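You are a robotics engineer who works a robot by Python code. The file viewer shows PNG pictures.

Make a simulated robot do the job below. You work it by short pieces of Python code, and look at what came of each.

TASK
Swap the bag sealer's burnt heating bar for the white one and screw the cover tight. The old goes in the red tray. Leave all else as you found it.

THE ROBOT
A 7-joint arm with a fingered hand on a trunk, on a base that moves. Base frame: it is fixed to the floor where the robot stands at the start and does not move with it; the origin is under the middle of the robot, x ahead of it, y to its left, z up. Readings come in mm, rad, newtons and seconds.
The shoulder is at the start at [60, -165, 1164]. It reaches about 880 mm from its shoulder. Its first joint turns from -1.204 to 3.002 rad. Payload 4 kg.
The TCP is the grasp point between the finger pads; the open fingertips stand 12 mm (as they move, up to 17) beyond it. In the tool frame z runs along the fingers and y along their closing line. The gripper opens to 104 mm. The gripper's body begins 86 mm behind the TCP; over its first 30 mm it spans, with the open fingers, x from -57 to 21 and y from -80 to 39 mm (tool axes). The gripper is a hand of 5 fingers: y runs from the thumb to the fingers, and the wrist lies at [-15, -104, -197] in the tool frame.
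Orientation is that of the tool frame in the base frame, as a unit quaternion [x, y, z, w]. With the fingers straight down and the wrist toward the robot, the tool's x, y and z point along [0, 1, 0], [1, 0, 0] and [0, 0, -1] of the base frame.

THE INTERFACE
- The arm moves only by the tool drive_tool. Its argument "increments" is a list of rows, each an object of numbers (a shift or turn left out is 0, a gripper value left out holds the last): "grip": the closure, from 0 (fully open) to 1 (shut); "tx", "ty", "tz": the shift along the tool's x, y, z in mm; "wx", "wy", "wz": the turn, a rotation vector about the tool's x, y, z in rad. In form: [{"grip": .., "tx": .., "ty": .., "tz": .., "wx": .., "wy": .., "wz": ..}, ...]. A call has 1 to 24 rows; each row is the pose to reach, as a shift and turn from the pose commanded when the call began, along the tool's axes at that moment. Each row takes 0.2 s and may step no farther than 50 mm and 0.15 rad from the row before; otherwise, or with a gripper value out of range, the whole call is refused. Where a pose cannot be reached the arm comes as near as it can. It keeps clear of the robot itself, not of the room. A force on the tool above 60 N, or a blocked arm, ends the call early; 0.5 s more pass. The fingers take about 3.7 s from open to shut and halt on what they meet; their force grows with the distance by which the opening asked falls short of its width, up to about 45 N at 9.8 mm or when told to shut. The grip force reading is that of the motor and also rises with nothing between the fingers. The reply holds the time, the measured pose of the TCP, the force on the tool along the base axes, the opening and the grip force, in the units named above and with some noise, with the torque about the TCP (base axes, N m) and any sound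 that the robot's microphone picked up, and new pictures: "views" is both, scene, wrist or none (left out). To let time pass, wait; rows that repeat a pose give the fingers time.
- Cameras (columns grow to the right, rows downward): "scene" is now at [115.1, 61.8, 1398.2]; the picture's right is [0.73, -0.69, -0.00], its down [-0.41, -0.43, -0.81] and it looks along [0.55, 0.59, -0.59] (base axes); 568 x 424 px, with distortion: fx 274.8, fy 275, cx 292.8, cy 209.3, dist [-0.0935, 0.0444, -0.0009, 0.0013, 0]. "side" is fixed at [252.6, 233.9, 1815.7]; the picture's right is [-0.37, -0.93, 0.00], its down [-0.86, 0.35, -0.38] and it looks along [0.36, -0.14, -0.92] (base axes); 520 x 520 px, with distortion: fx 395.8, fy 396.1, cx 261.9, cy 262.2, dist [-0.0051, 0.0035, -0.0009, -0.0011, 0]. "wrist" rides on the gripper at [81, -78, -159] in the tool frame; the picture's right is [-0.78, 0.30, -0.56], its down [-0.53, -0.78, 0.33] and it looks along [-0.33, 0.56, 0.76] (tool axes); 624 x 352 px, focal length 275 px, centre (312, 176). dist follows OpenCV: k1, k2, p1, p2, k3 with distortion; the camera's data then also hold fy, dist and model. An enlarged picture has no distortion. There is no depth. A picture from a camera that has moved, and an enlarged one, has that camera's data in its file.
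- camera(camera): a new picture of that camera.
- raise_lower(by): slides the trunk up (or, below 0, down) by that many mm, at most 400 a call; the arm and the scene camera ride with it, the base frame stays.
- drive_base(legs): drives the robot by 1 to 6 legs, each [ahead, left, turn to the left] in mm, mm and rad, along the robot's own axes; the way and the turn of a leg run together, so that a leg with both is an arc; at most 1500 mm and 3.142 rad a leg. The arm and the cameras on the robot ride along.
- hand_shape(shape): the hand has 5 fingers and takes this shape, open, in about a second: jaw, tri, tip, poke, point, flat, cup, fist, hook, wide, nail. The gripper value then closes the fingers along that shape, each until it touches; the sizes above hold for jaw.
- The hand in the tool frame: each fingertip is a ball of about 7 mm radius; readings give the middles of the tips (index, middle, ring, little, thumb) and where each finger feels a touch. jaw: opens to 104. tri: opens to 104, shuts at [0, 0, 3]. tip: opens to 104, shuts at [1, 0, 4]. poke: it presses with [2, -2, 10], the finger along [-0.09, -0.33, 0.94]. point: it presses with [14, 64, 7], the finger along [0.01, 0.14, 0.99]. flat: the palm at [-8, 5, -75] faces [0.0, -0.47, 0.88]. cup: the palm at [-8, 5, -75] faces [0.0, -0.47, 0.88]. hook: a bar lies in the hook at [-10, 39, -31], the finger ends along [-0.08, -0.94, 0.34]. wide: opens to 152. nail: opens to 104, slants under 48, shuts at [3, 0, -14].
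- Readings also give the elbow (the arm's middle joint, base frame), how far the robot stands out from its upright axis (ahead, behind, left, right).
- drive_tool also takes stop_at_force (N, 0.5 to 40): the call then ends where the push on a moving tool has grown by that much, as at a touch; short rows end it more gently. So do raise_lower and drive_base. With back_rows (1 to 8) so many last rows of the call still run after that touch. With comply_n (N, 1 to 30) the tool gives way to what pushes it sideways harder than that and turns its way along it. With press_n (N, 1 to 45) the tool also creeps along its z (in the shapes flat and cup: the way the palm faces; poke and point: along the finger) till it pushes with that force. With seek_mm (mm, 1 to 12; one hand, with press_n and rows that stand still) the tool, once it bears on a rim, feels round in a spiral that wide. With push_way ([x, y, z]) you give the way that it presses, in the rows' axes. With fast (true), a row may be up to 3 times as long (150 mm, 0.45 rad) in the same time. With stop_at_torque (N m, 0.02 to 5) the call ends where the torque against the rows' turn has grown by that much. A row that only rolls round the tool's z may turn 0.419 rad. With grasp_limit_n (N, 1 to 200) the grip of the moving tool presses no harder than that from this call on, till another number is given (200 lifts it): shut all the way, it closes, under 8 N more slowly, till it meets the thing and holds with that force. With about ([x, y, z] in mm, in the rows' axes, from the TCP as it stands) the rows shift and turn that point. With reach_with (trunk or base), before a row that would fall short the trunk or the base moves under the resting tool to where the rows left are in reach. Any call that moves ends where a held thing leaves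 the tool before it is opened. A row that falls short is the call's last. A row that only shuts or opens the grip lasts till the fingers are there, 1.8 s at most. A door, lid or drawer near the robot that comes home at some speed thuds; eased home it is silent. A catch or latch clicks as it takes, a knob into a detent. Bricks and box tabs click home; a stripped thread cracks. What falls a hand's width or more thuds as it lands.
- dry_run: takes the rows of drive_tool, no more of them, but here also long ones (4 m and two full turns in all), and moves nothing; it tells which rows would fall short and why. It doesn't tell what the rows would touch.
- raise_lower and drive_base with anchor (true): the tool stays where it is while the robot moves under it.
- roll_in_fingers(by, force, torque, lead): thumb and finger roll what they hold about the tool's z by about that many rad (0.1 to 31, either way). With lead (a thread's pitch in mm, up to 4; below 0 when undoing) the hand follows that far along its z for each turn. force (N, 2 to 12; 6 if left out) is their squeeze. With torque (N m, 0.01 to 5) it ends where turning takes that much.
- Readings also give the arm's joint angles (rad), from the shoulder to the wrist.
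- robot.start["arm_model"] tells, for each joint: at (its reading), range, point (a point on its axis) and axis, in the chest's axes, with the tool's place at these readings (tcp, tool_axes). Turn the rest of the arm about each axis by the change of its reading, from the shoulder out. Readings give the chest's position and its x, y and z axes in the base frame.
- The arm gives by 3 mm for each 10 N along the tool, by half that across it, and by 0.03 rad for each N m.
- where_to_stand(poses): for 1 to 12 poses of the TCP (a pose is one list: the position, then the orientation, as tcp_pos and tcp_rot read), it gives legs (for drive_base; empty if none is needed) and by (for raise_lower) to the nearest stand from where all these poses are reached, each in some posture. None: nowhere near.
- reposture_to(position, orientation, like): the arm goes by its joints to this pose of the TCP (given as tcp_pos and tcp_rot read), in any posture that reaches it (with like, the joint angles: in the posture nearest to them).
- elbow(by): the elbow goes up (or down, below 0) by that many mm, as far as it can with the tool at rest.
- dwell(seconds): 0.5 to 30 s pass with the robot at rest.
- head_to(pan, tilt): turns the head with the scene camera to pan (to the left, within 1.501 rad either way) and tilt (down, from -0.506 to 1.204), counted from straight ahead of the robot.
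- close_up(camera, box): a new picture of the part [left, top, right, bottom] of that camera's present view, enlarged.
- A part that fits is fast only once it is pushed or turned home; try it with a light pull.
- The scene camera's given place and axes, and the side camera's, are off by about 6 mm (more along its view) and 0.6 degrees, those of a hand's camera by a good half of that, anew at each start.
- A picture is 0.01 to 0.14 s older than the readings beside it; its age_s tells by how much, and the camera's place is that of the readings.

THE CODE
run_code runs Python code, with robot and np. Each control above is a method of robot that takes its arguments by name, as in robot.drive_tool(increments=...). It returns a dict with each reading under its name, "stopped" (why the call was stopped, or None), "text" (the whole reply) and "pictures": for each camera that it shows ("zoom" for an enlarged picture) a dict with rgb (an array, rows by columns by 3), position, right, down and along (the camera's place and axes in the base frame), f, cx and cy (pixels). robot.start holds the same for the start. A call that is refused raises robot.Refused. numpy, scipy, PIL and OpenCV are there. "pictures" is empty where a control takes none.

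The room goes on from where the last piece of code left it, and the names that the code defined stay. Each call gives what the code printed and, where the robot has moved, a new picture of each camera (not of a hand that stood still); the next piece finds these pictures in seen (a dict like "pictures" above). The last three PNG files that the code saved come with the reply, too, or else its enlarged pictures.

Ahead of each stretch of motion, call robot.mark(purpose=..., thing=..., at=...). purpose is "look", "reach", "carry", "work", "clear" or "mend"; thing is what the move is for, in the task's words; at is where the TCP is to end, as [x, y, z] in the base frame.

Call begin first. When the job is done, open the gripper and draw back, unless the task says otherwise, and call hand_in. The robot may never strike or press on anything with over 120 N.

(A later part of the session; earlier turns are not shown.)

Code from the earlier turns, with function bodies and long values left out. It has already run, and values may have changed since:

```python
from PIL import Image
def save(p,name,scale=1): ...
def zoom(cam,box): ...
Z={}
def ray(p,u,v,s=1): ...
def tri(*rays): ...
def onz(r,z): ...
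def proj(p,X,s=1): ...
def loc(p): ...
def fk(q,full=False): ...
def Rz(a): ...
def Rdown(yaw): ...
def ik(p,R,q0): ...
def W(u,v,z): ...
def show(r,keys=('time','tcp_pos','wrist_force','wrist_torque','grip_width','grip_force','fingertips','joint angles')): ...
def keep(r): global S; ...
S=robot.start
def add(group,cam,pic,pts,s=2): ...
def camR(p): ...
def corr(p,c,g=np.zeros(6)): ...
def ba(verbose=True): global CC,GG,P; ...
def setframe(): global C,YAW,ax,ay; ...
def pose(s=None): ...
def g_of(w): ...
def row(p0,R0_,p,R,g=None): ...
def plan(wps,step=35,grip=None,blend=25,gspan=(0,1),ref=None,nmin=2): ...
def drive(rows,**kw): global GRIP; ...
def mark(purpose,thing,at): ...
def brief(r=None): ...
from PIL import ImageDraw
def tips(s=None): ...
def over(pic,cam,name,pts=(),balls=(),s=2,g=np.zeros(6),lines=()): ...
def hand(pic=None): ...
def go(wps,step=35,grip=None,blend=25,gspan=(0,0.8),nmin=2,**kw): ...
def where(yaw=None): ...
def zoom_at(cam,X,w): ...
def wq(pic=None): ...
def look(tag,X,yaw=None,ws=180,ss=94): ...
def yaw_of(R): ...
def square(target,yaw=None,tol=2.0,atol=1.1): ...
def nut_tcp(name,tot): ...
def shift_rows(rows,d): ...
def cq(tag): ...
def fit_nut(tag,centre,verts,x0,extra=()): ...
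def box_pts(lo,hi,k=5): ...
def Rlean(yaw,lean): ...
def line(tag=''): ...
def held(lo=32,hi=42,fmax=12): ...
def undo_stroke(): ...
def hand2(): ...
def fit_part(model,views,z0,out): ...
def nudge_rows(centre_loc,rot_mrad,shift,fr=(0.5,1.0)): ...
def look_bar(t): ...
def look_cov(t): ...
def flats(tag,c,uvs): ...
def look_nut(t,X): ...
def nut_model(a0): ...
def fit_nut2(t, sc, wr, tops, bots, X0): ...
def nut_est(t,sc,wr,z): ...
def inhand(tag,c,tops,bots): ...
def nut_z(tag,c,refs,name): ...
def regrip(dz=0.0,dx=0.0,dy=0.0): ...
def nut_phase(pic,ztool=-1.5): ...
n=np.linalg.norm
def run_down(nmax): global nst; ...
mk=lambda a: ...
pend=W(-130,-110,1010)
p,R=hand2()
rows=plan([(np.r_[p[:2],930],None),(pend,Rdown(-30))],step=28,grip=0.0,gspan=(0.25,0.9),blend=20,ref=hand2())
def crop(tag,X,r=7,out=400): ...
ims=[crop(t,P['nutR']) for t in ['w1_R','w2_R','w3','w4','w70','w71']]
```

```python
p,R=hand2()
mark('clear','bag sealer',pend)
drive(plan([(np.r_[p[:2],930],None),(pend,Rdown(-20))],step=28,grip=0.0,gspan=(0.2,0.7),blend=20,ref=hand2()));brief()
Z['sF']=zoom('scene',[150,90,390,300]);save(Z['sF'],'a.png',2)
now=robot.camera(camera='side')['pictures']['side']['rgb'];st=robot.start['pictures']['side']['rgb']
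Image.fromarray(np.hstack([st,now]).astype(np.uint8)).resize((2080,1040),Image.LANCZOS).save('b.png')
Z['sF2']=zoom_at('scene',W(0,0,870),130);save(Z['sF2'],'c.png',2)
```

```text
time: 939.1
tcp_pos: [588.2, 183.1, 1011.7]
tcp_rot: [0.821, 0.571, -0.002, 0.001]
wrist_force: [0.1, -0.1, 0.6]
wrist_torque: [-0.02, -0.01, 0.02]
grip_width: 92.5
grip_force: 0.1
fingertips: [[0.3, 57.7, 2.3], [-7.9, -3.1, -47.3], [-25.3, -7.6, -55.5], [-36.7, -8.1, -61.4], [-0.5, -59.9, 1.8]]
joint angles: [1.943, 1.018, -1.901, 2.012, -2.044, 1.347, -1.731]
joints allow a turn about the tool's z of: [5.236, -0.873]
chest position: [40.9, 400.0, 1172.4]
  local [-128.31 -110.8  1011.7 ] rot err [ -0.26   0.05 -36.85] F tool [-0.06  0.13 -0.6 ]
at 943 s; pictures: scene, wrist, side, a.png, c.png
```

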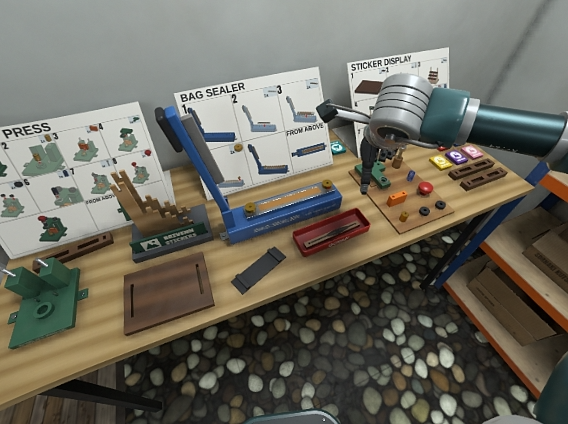

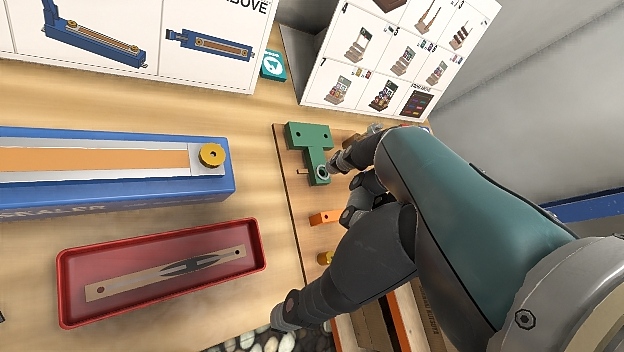

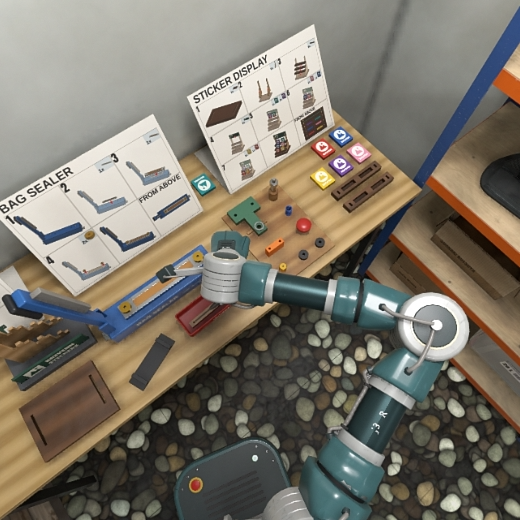

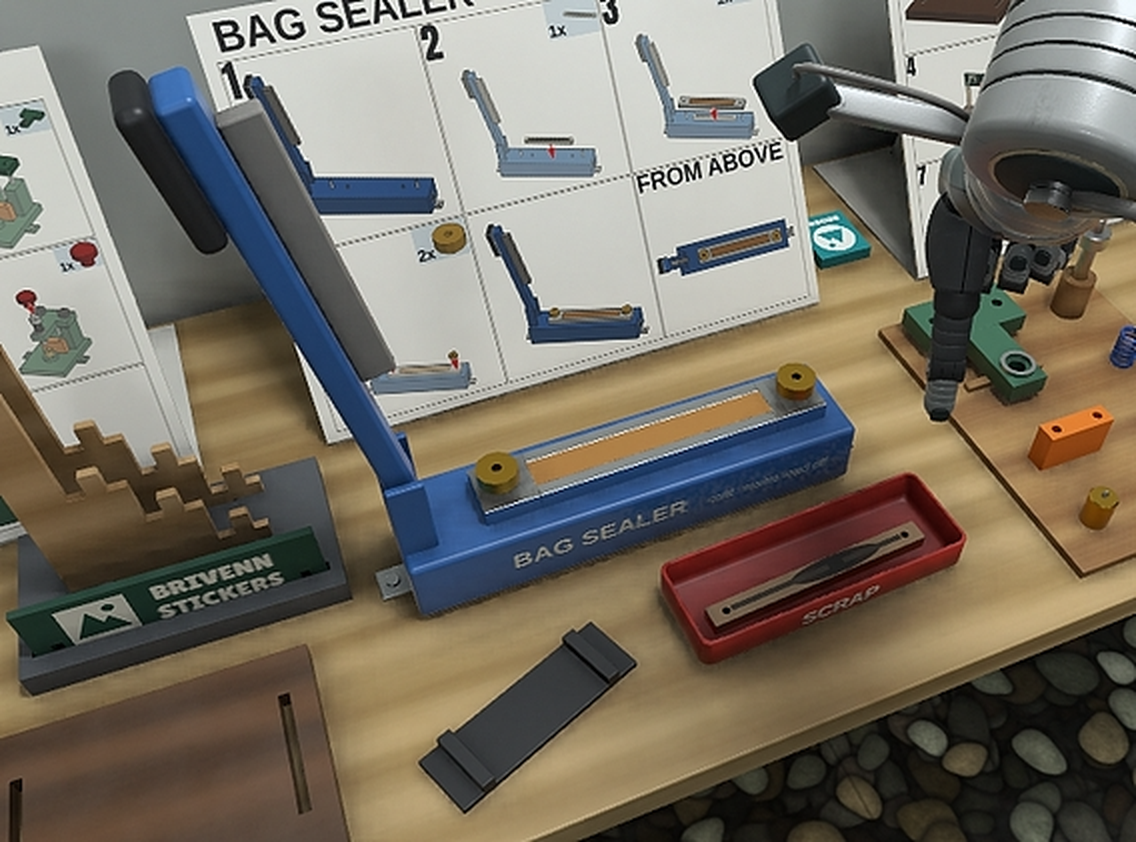

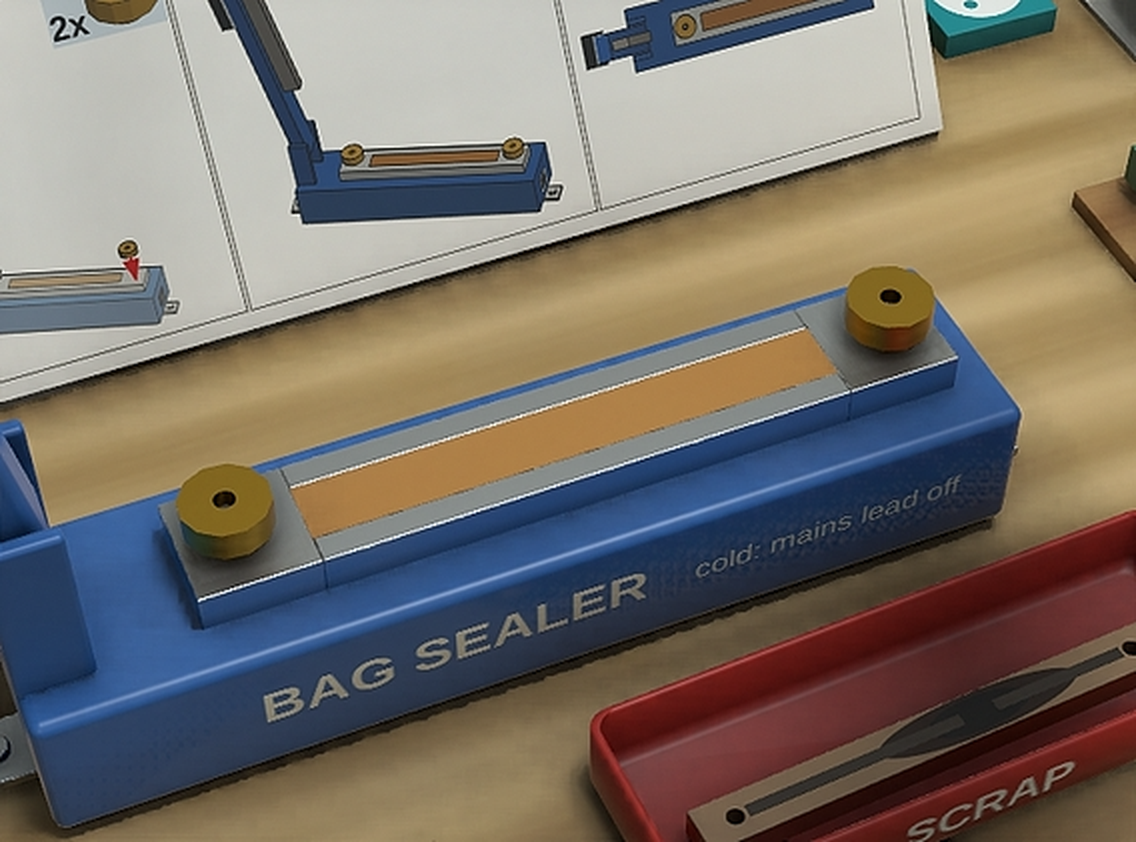

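```python
Image.fromarray(np.hstack([st,now]).astype(np.uint8)).resize((1560,780),Image.LANCZOS).save('a.png')
c=[]
for t in Z:
    if t.startswith('w'):
        try:
            p,R=hand(Z[t])
            if n(p-P['nutL'])<8: c.append(t)
        except Exception as e: pass
print(c)
tags=c[:2]+c[-2:]
Image.fromarray(np.hstack([crop(t,P['nutL'],out=330) for t in tags])).save('b.png')
```

```text
['w13', 'w14', 'w15', 'w16', 'w17', 'w49', 'w50', 'w51', 'w52', 'w53', 'w54', 'w55', 'w56']
w13 px/mm 4.9 view angle 37.1
w14 px/mm 4.9 view angle 37.4
w55 px/mm 5.5 view angle 37.1
w56 px/mm 5.5 view angle 37.2
at 943 s; pictures: a.png, b.png
```

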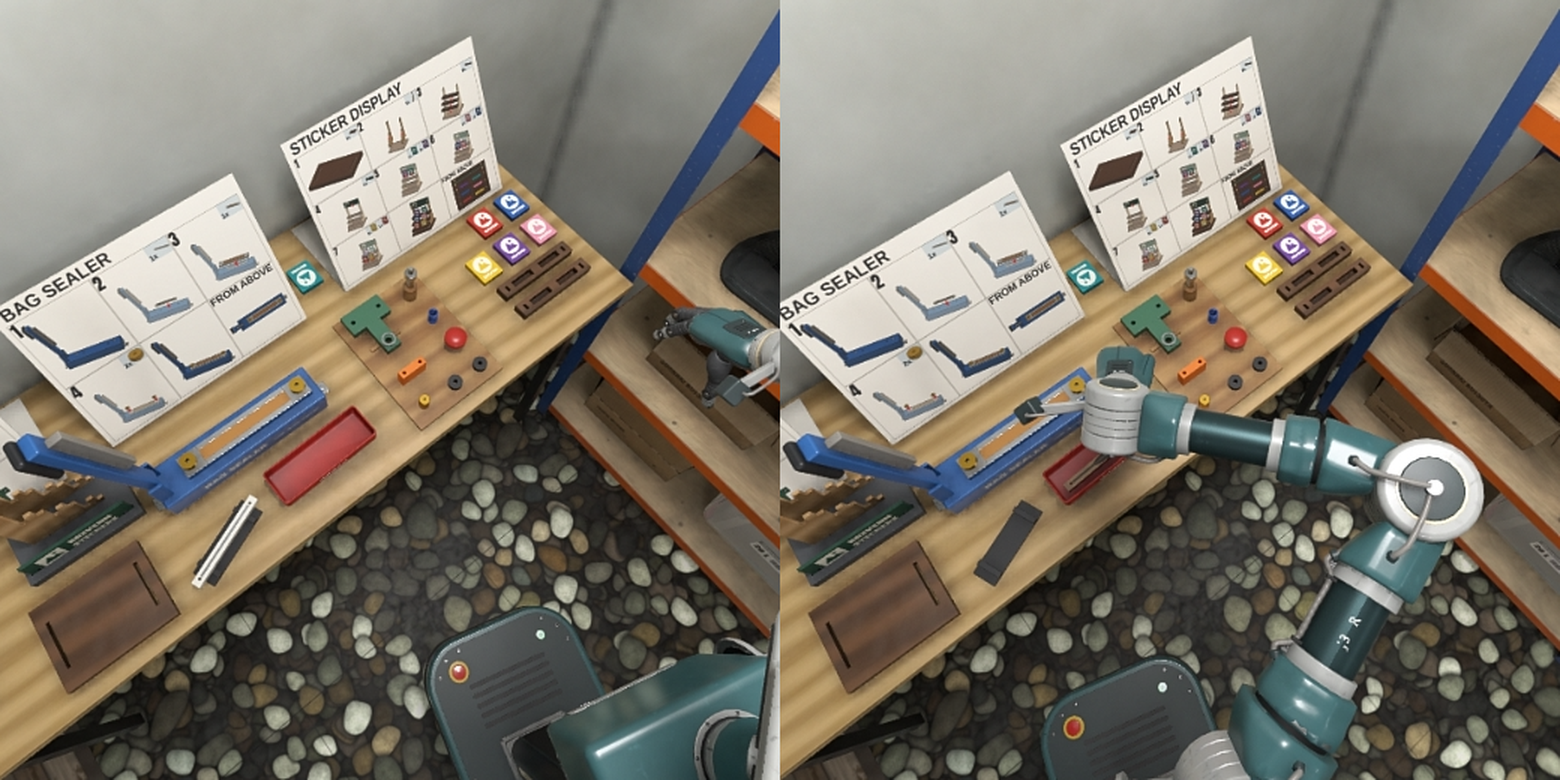

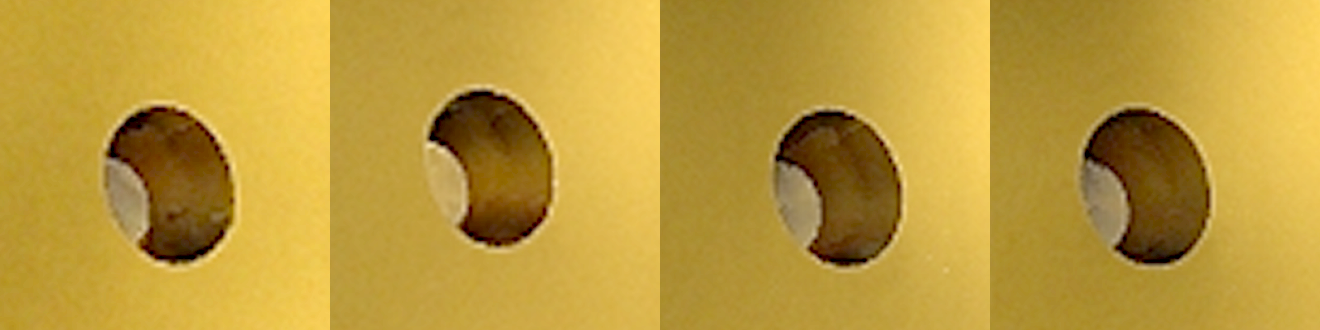

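```python
import cv2
g0=cv2.cvtColor(st.astype(np.uint8),cv2.COLOR_RGB2GRAY).astype(np.float32);g1=cv2.cvtColor(now.astype(np.uint8),cv2.COLOR_RGB2GRAY).astype(np.float32)
for name,(l,t,r,b) in dict(cardTop=(95,125,175,190),cardLeft=(5,175,90,250),cardLow=(100,195,190,250),sticker=(205,50,320,150),tiles=(305,125,395,210),board=(225,175,320,228),stand=(125,328,178,392),plate=(20,360,120,460),arm=(0,285,110,340)).items():
    M=np.eye(2,3,dtype=np.float32)
    try:
        cc,M=cv2.findTransformECC(g0[t:b,l:r],g1[t:b,l:r],M,cv2.MOTION_TRANSLATION,(3,100,1e-5));print(name,round(cc,3),M[:,2].round(2))
    except Exception as e: print(name,'fail')
d=np.abs(g0/g0[:120].mean()-g1/g1[:120].mean())*400
Image.fromarray(np.clip(d,0,255).astype(np.uint8)).resize((1040,1040)).save('a.png')
```

```text
cardTop 0.981 [-1.25 -1.55]
cardLeft 0.985 [-0.93 -1.39]
cardLow 0.996 [-0.97 -1.55]
sticker 0.998 [0.01 0.01]
tiles 0.999 [0.02 0.01]
board 0.998 [-0.01 -0.03]
stand 0.336 [-1.23 -0.82]
plate 1.0 [-0.02  0.  ]
arm 0.993 [-0.07 -0.11]
at 943 s; pictures: a.png
```

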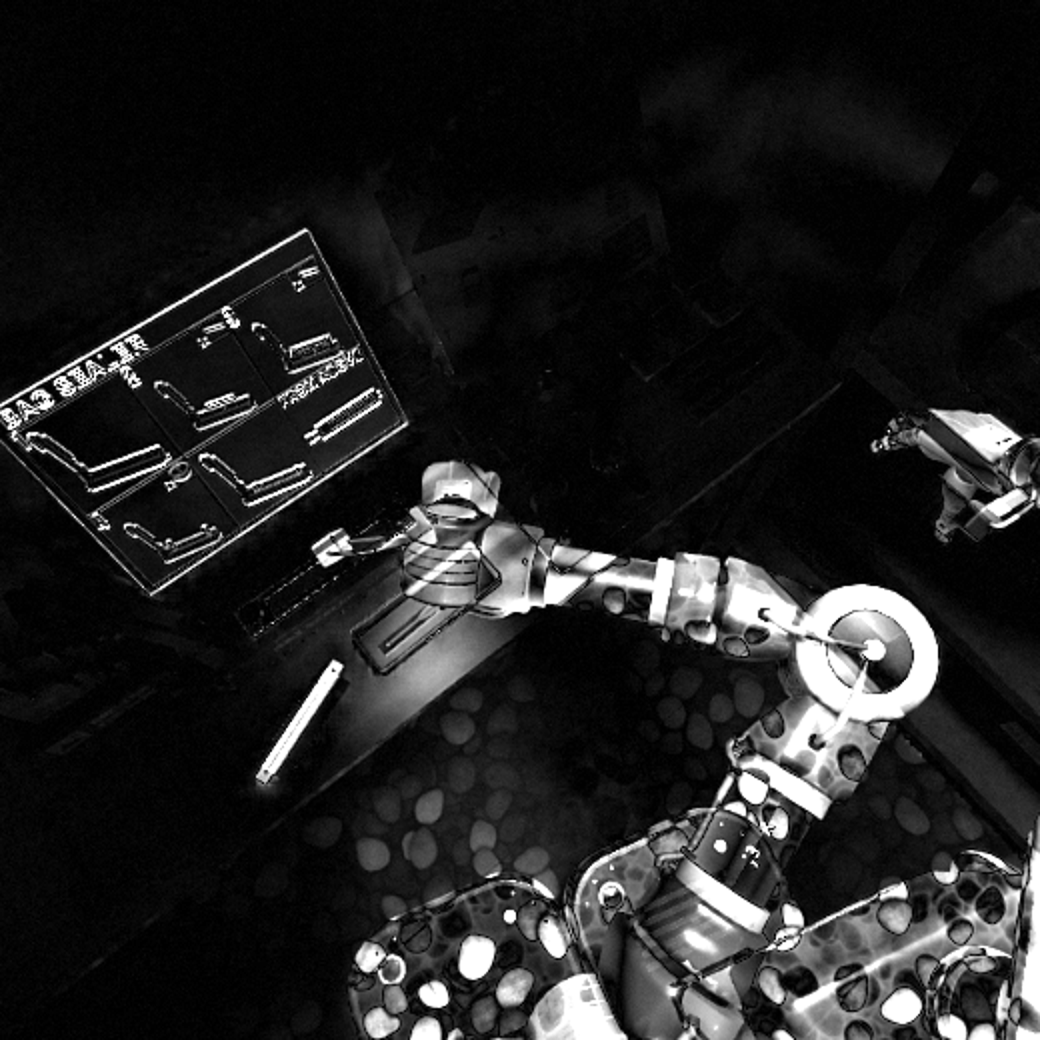

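```python
q0=corr(robot.start['pictures']['side'],CC['side'])
a=onz(ray(q0,204,212,1),804);b=onz(ray(q0,204-0.97,212-1.55,1),804);print('shift mm',loc(b)-loc(a))
X=P['cardBR'];ims=[];names=[]
for t in Z:
    try:
        q=cq(t);u,v=proj(q,X,1);H,Wd=Z[t]['rgb'].shape[:2]
        if (X-q['position'])@q['along']>0 and 8<u<Wd-8 and 8<v<H-8:
            s=q['f']/((X-q['position'])@q['along'])*22
            im=Image.fromarray(Z[t]['rgb'].astype(np.uint8)).transform((200,200),Image.EXTENT,(u-s,v-s,u+s,v+s),Image.BICUBIC)
            d=ImageDraw.Draw(im);d.line([92,100,108,100],fill=(255,0,255));d.line([100,92,100,108],fill=(255,0,255));d.text((4,4),t,fill=(255,0,0))
            ims.append(np.asarray(im));names.append(t)
    except Exception as e: pass
print(names)
while len(ims)%6: ims.append(np.zeros((200,200,3),np.uint8))
Image.fromarray(np.vstack([np.hstack(ims[i:i+6]) for i in range(0,len(ims),6)])).save('a.png')
```

```text
shift mm [-0.79  6.02  0.  ]
['sc_all', 'si_all', 's1_R', 'w1_R', 'w2_R', 'w2_all', 's2_R', 's3', 's4', 's5', 's6', 's7', 's8', 's9b', 's20', 'w20', 's21', 'w21', 's22', 'w22', 's23', 'w23', 's23b', 's24', 'w24', 's25', 'w25', 's26', 'w26', 's33', 'w33', 's34', 's35', 's36', 's37', 'w39', 's40', 's41', 's42', 's61', 's62', 's63', 's64', 's65', 's66', 's67', 's68', 's69', 's70', 'sF', 'sF2']
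at 943 s; pictures: a.png
```

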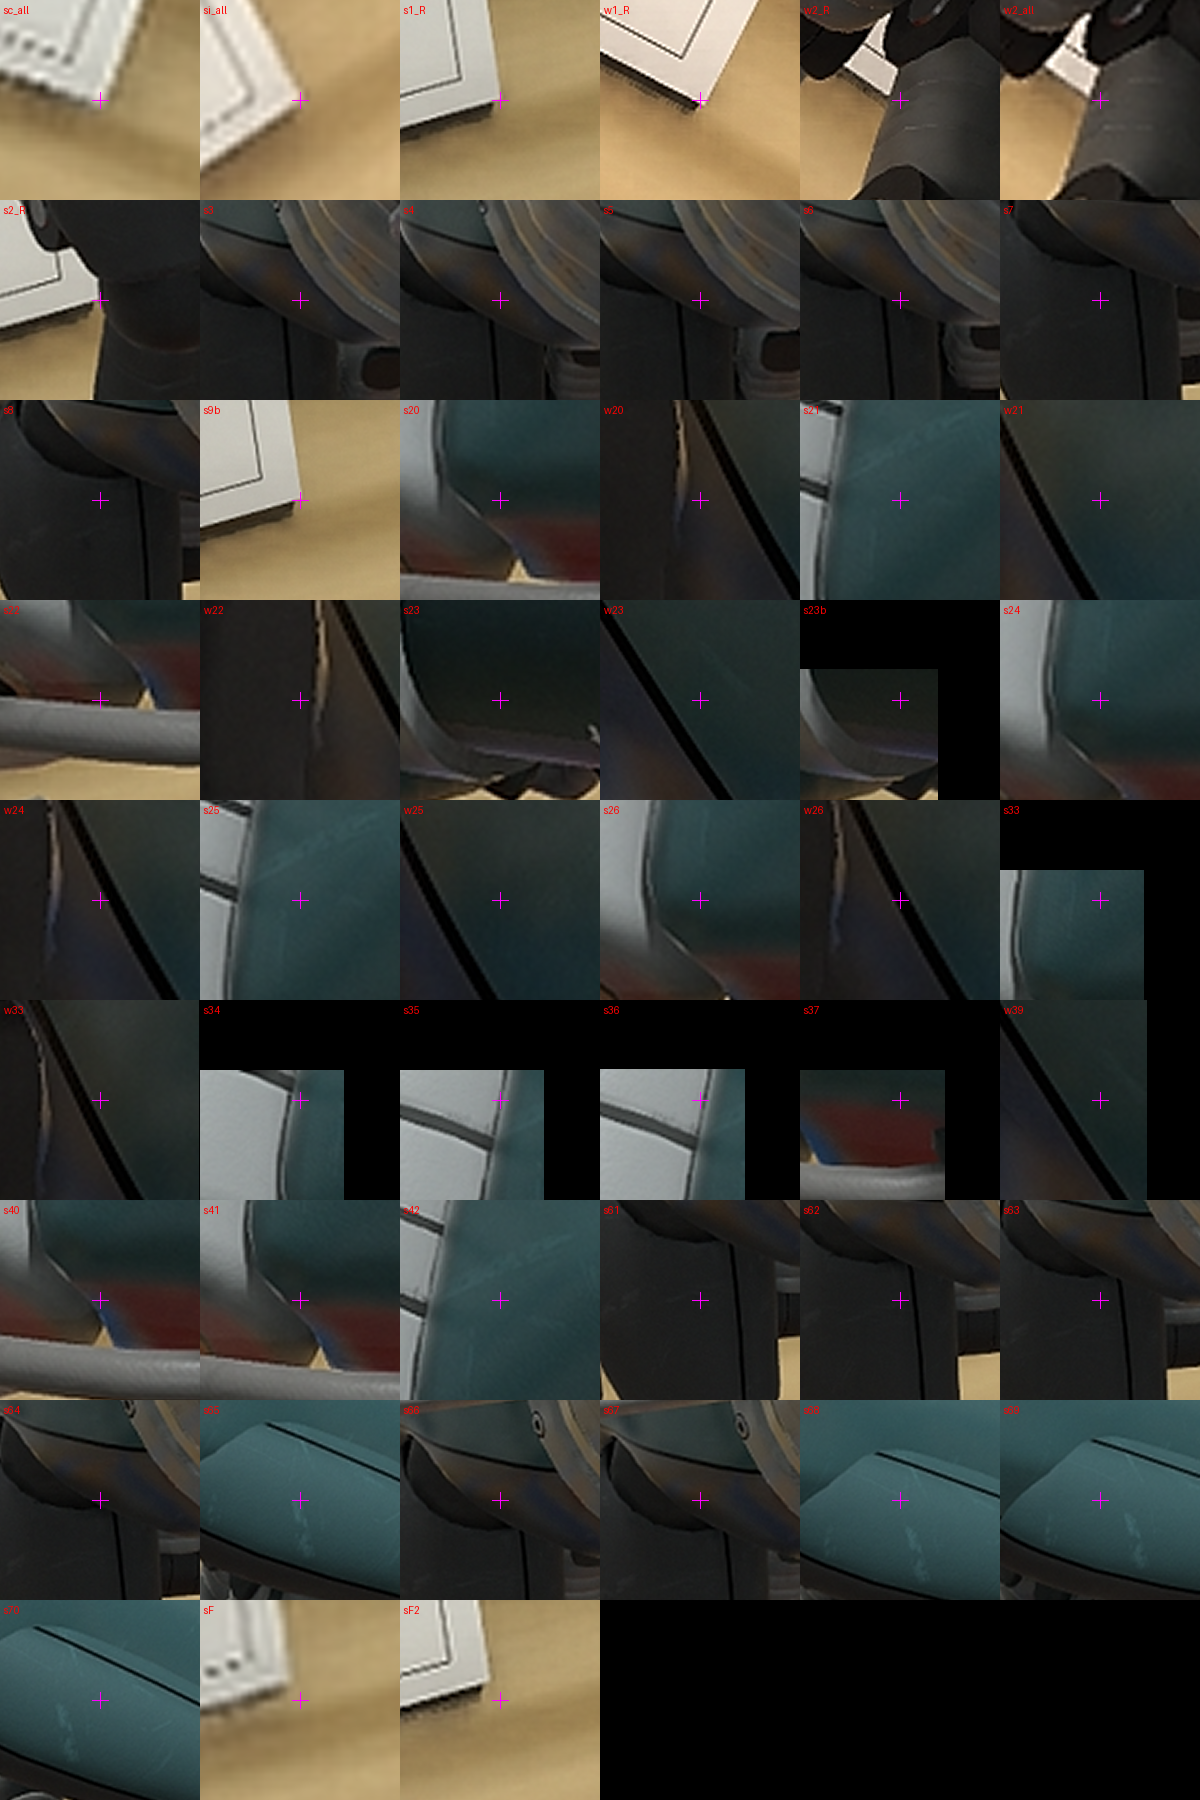

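Request:
hand_in()

```text
Handed in.
```

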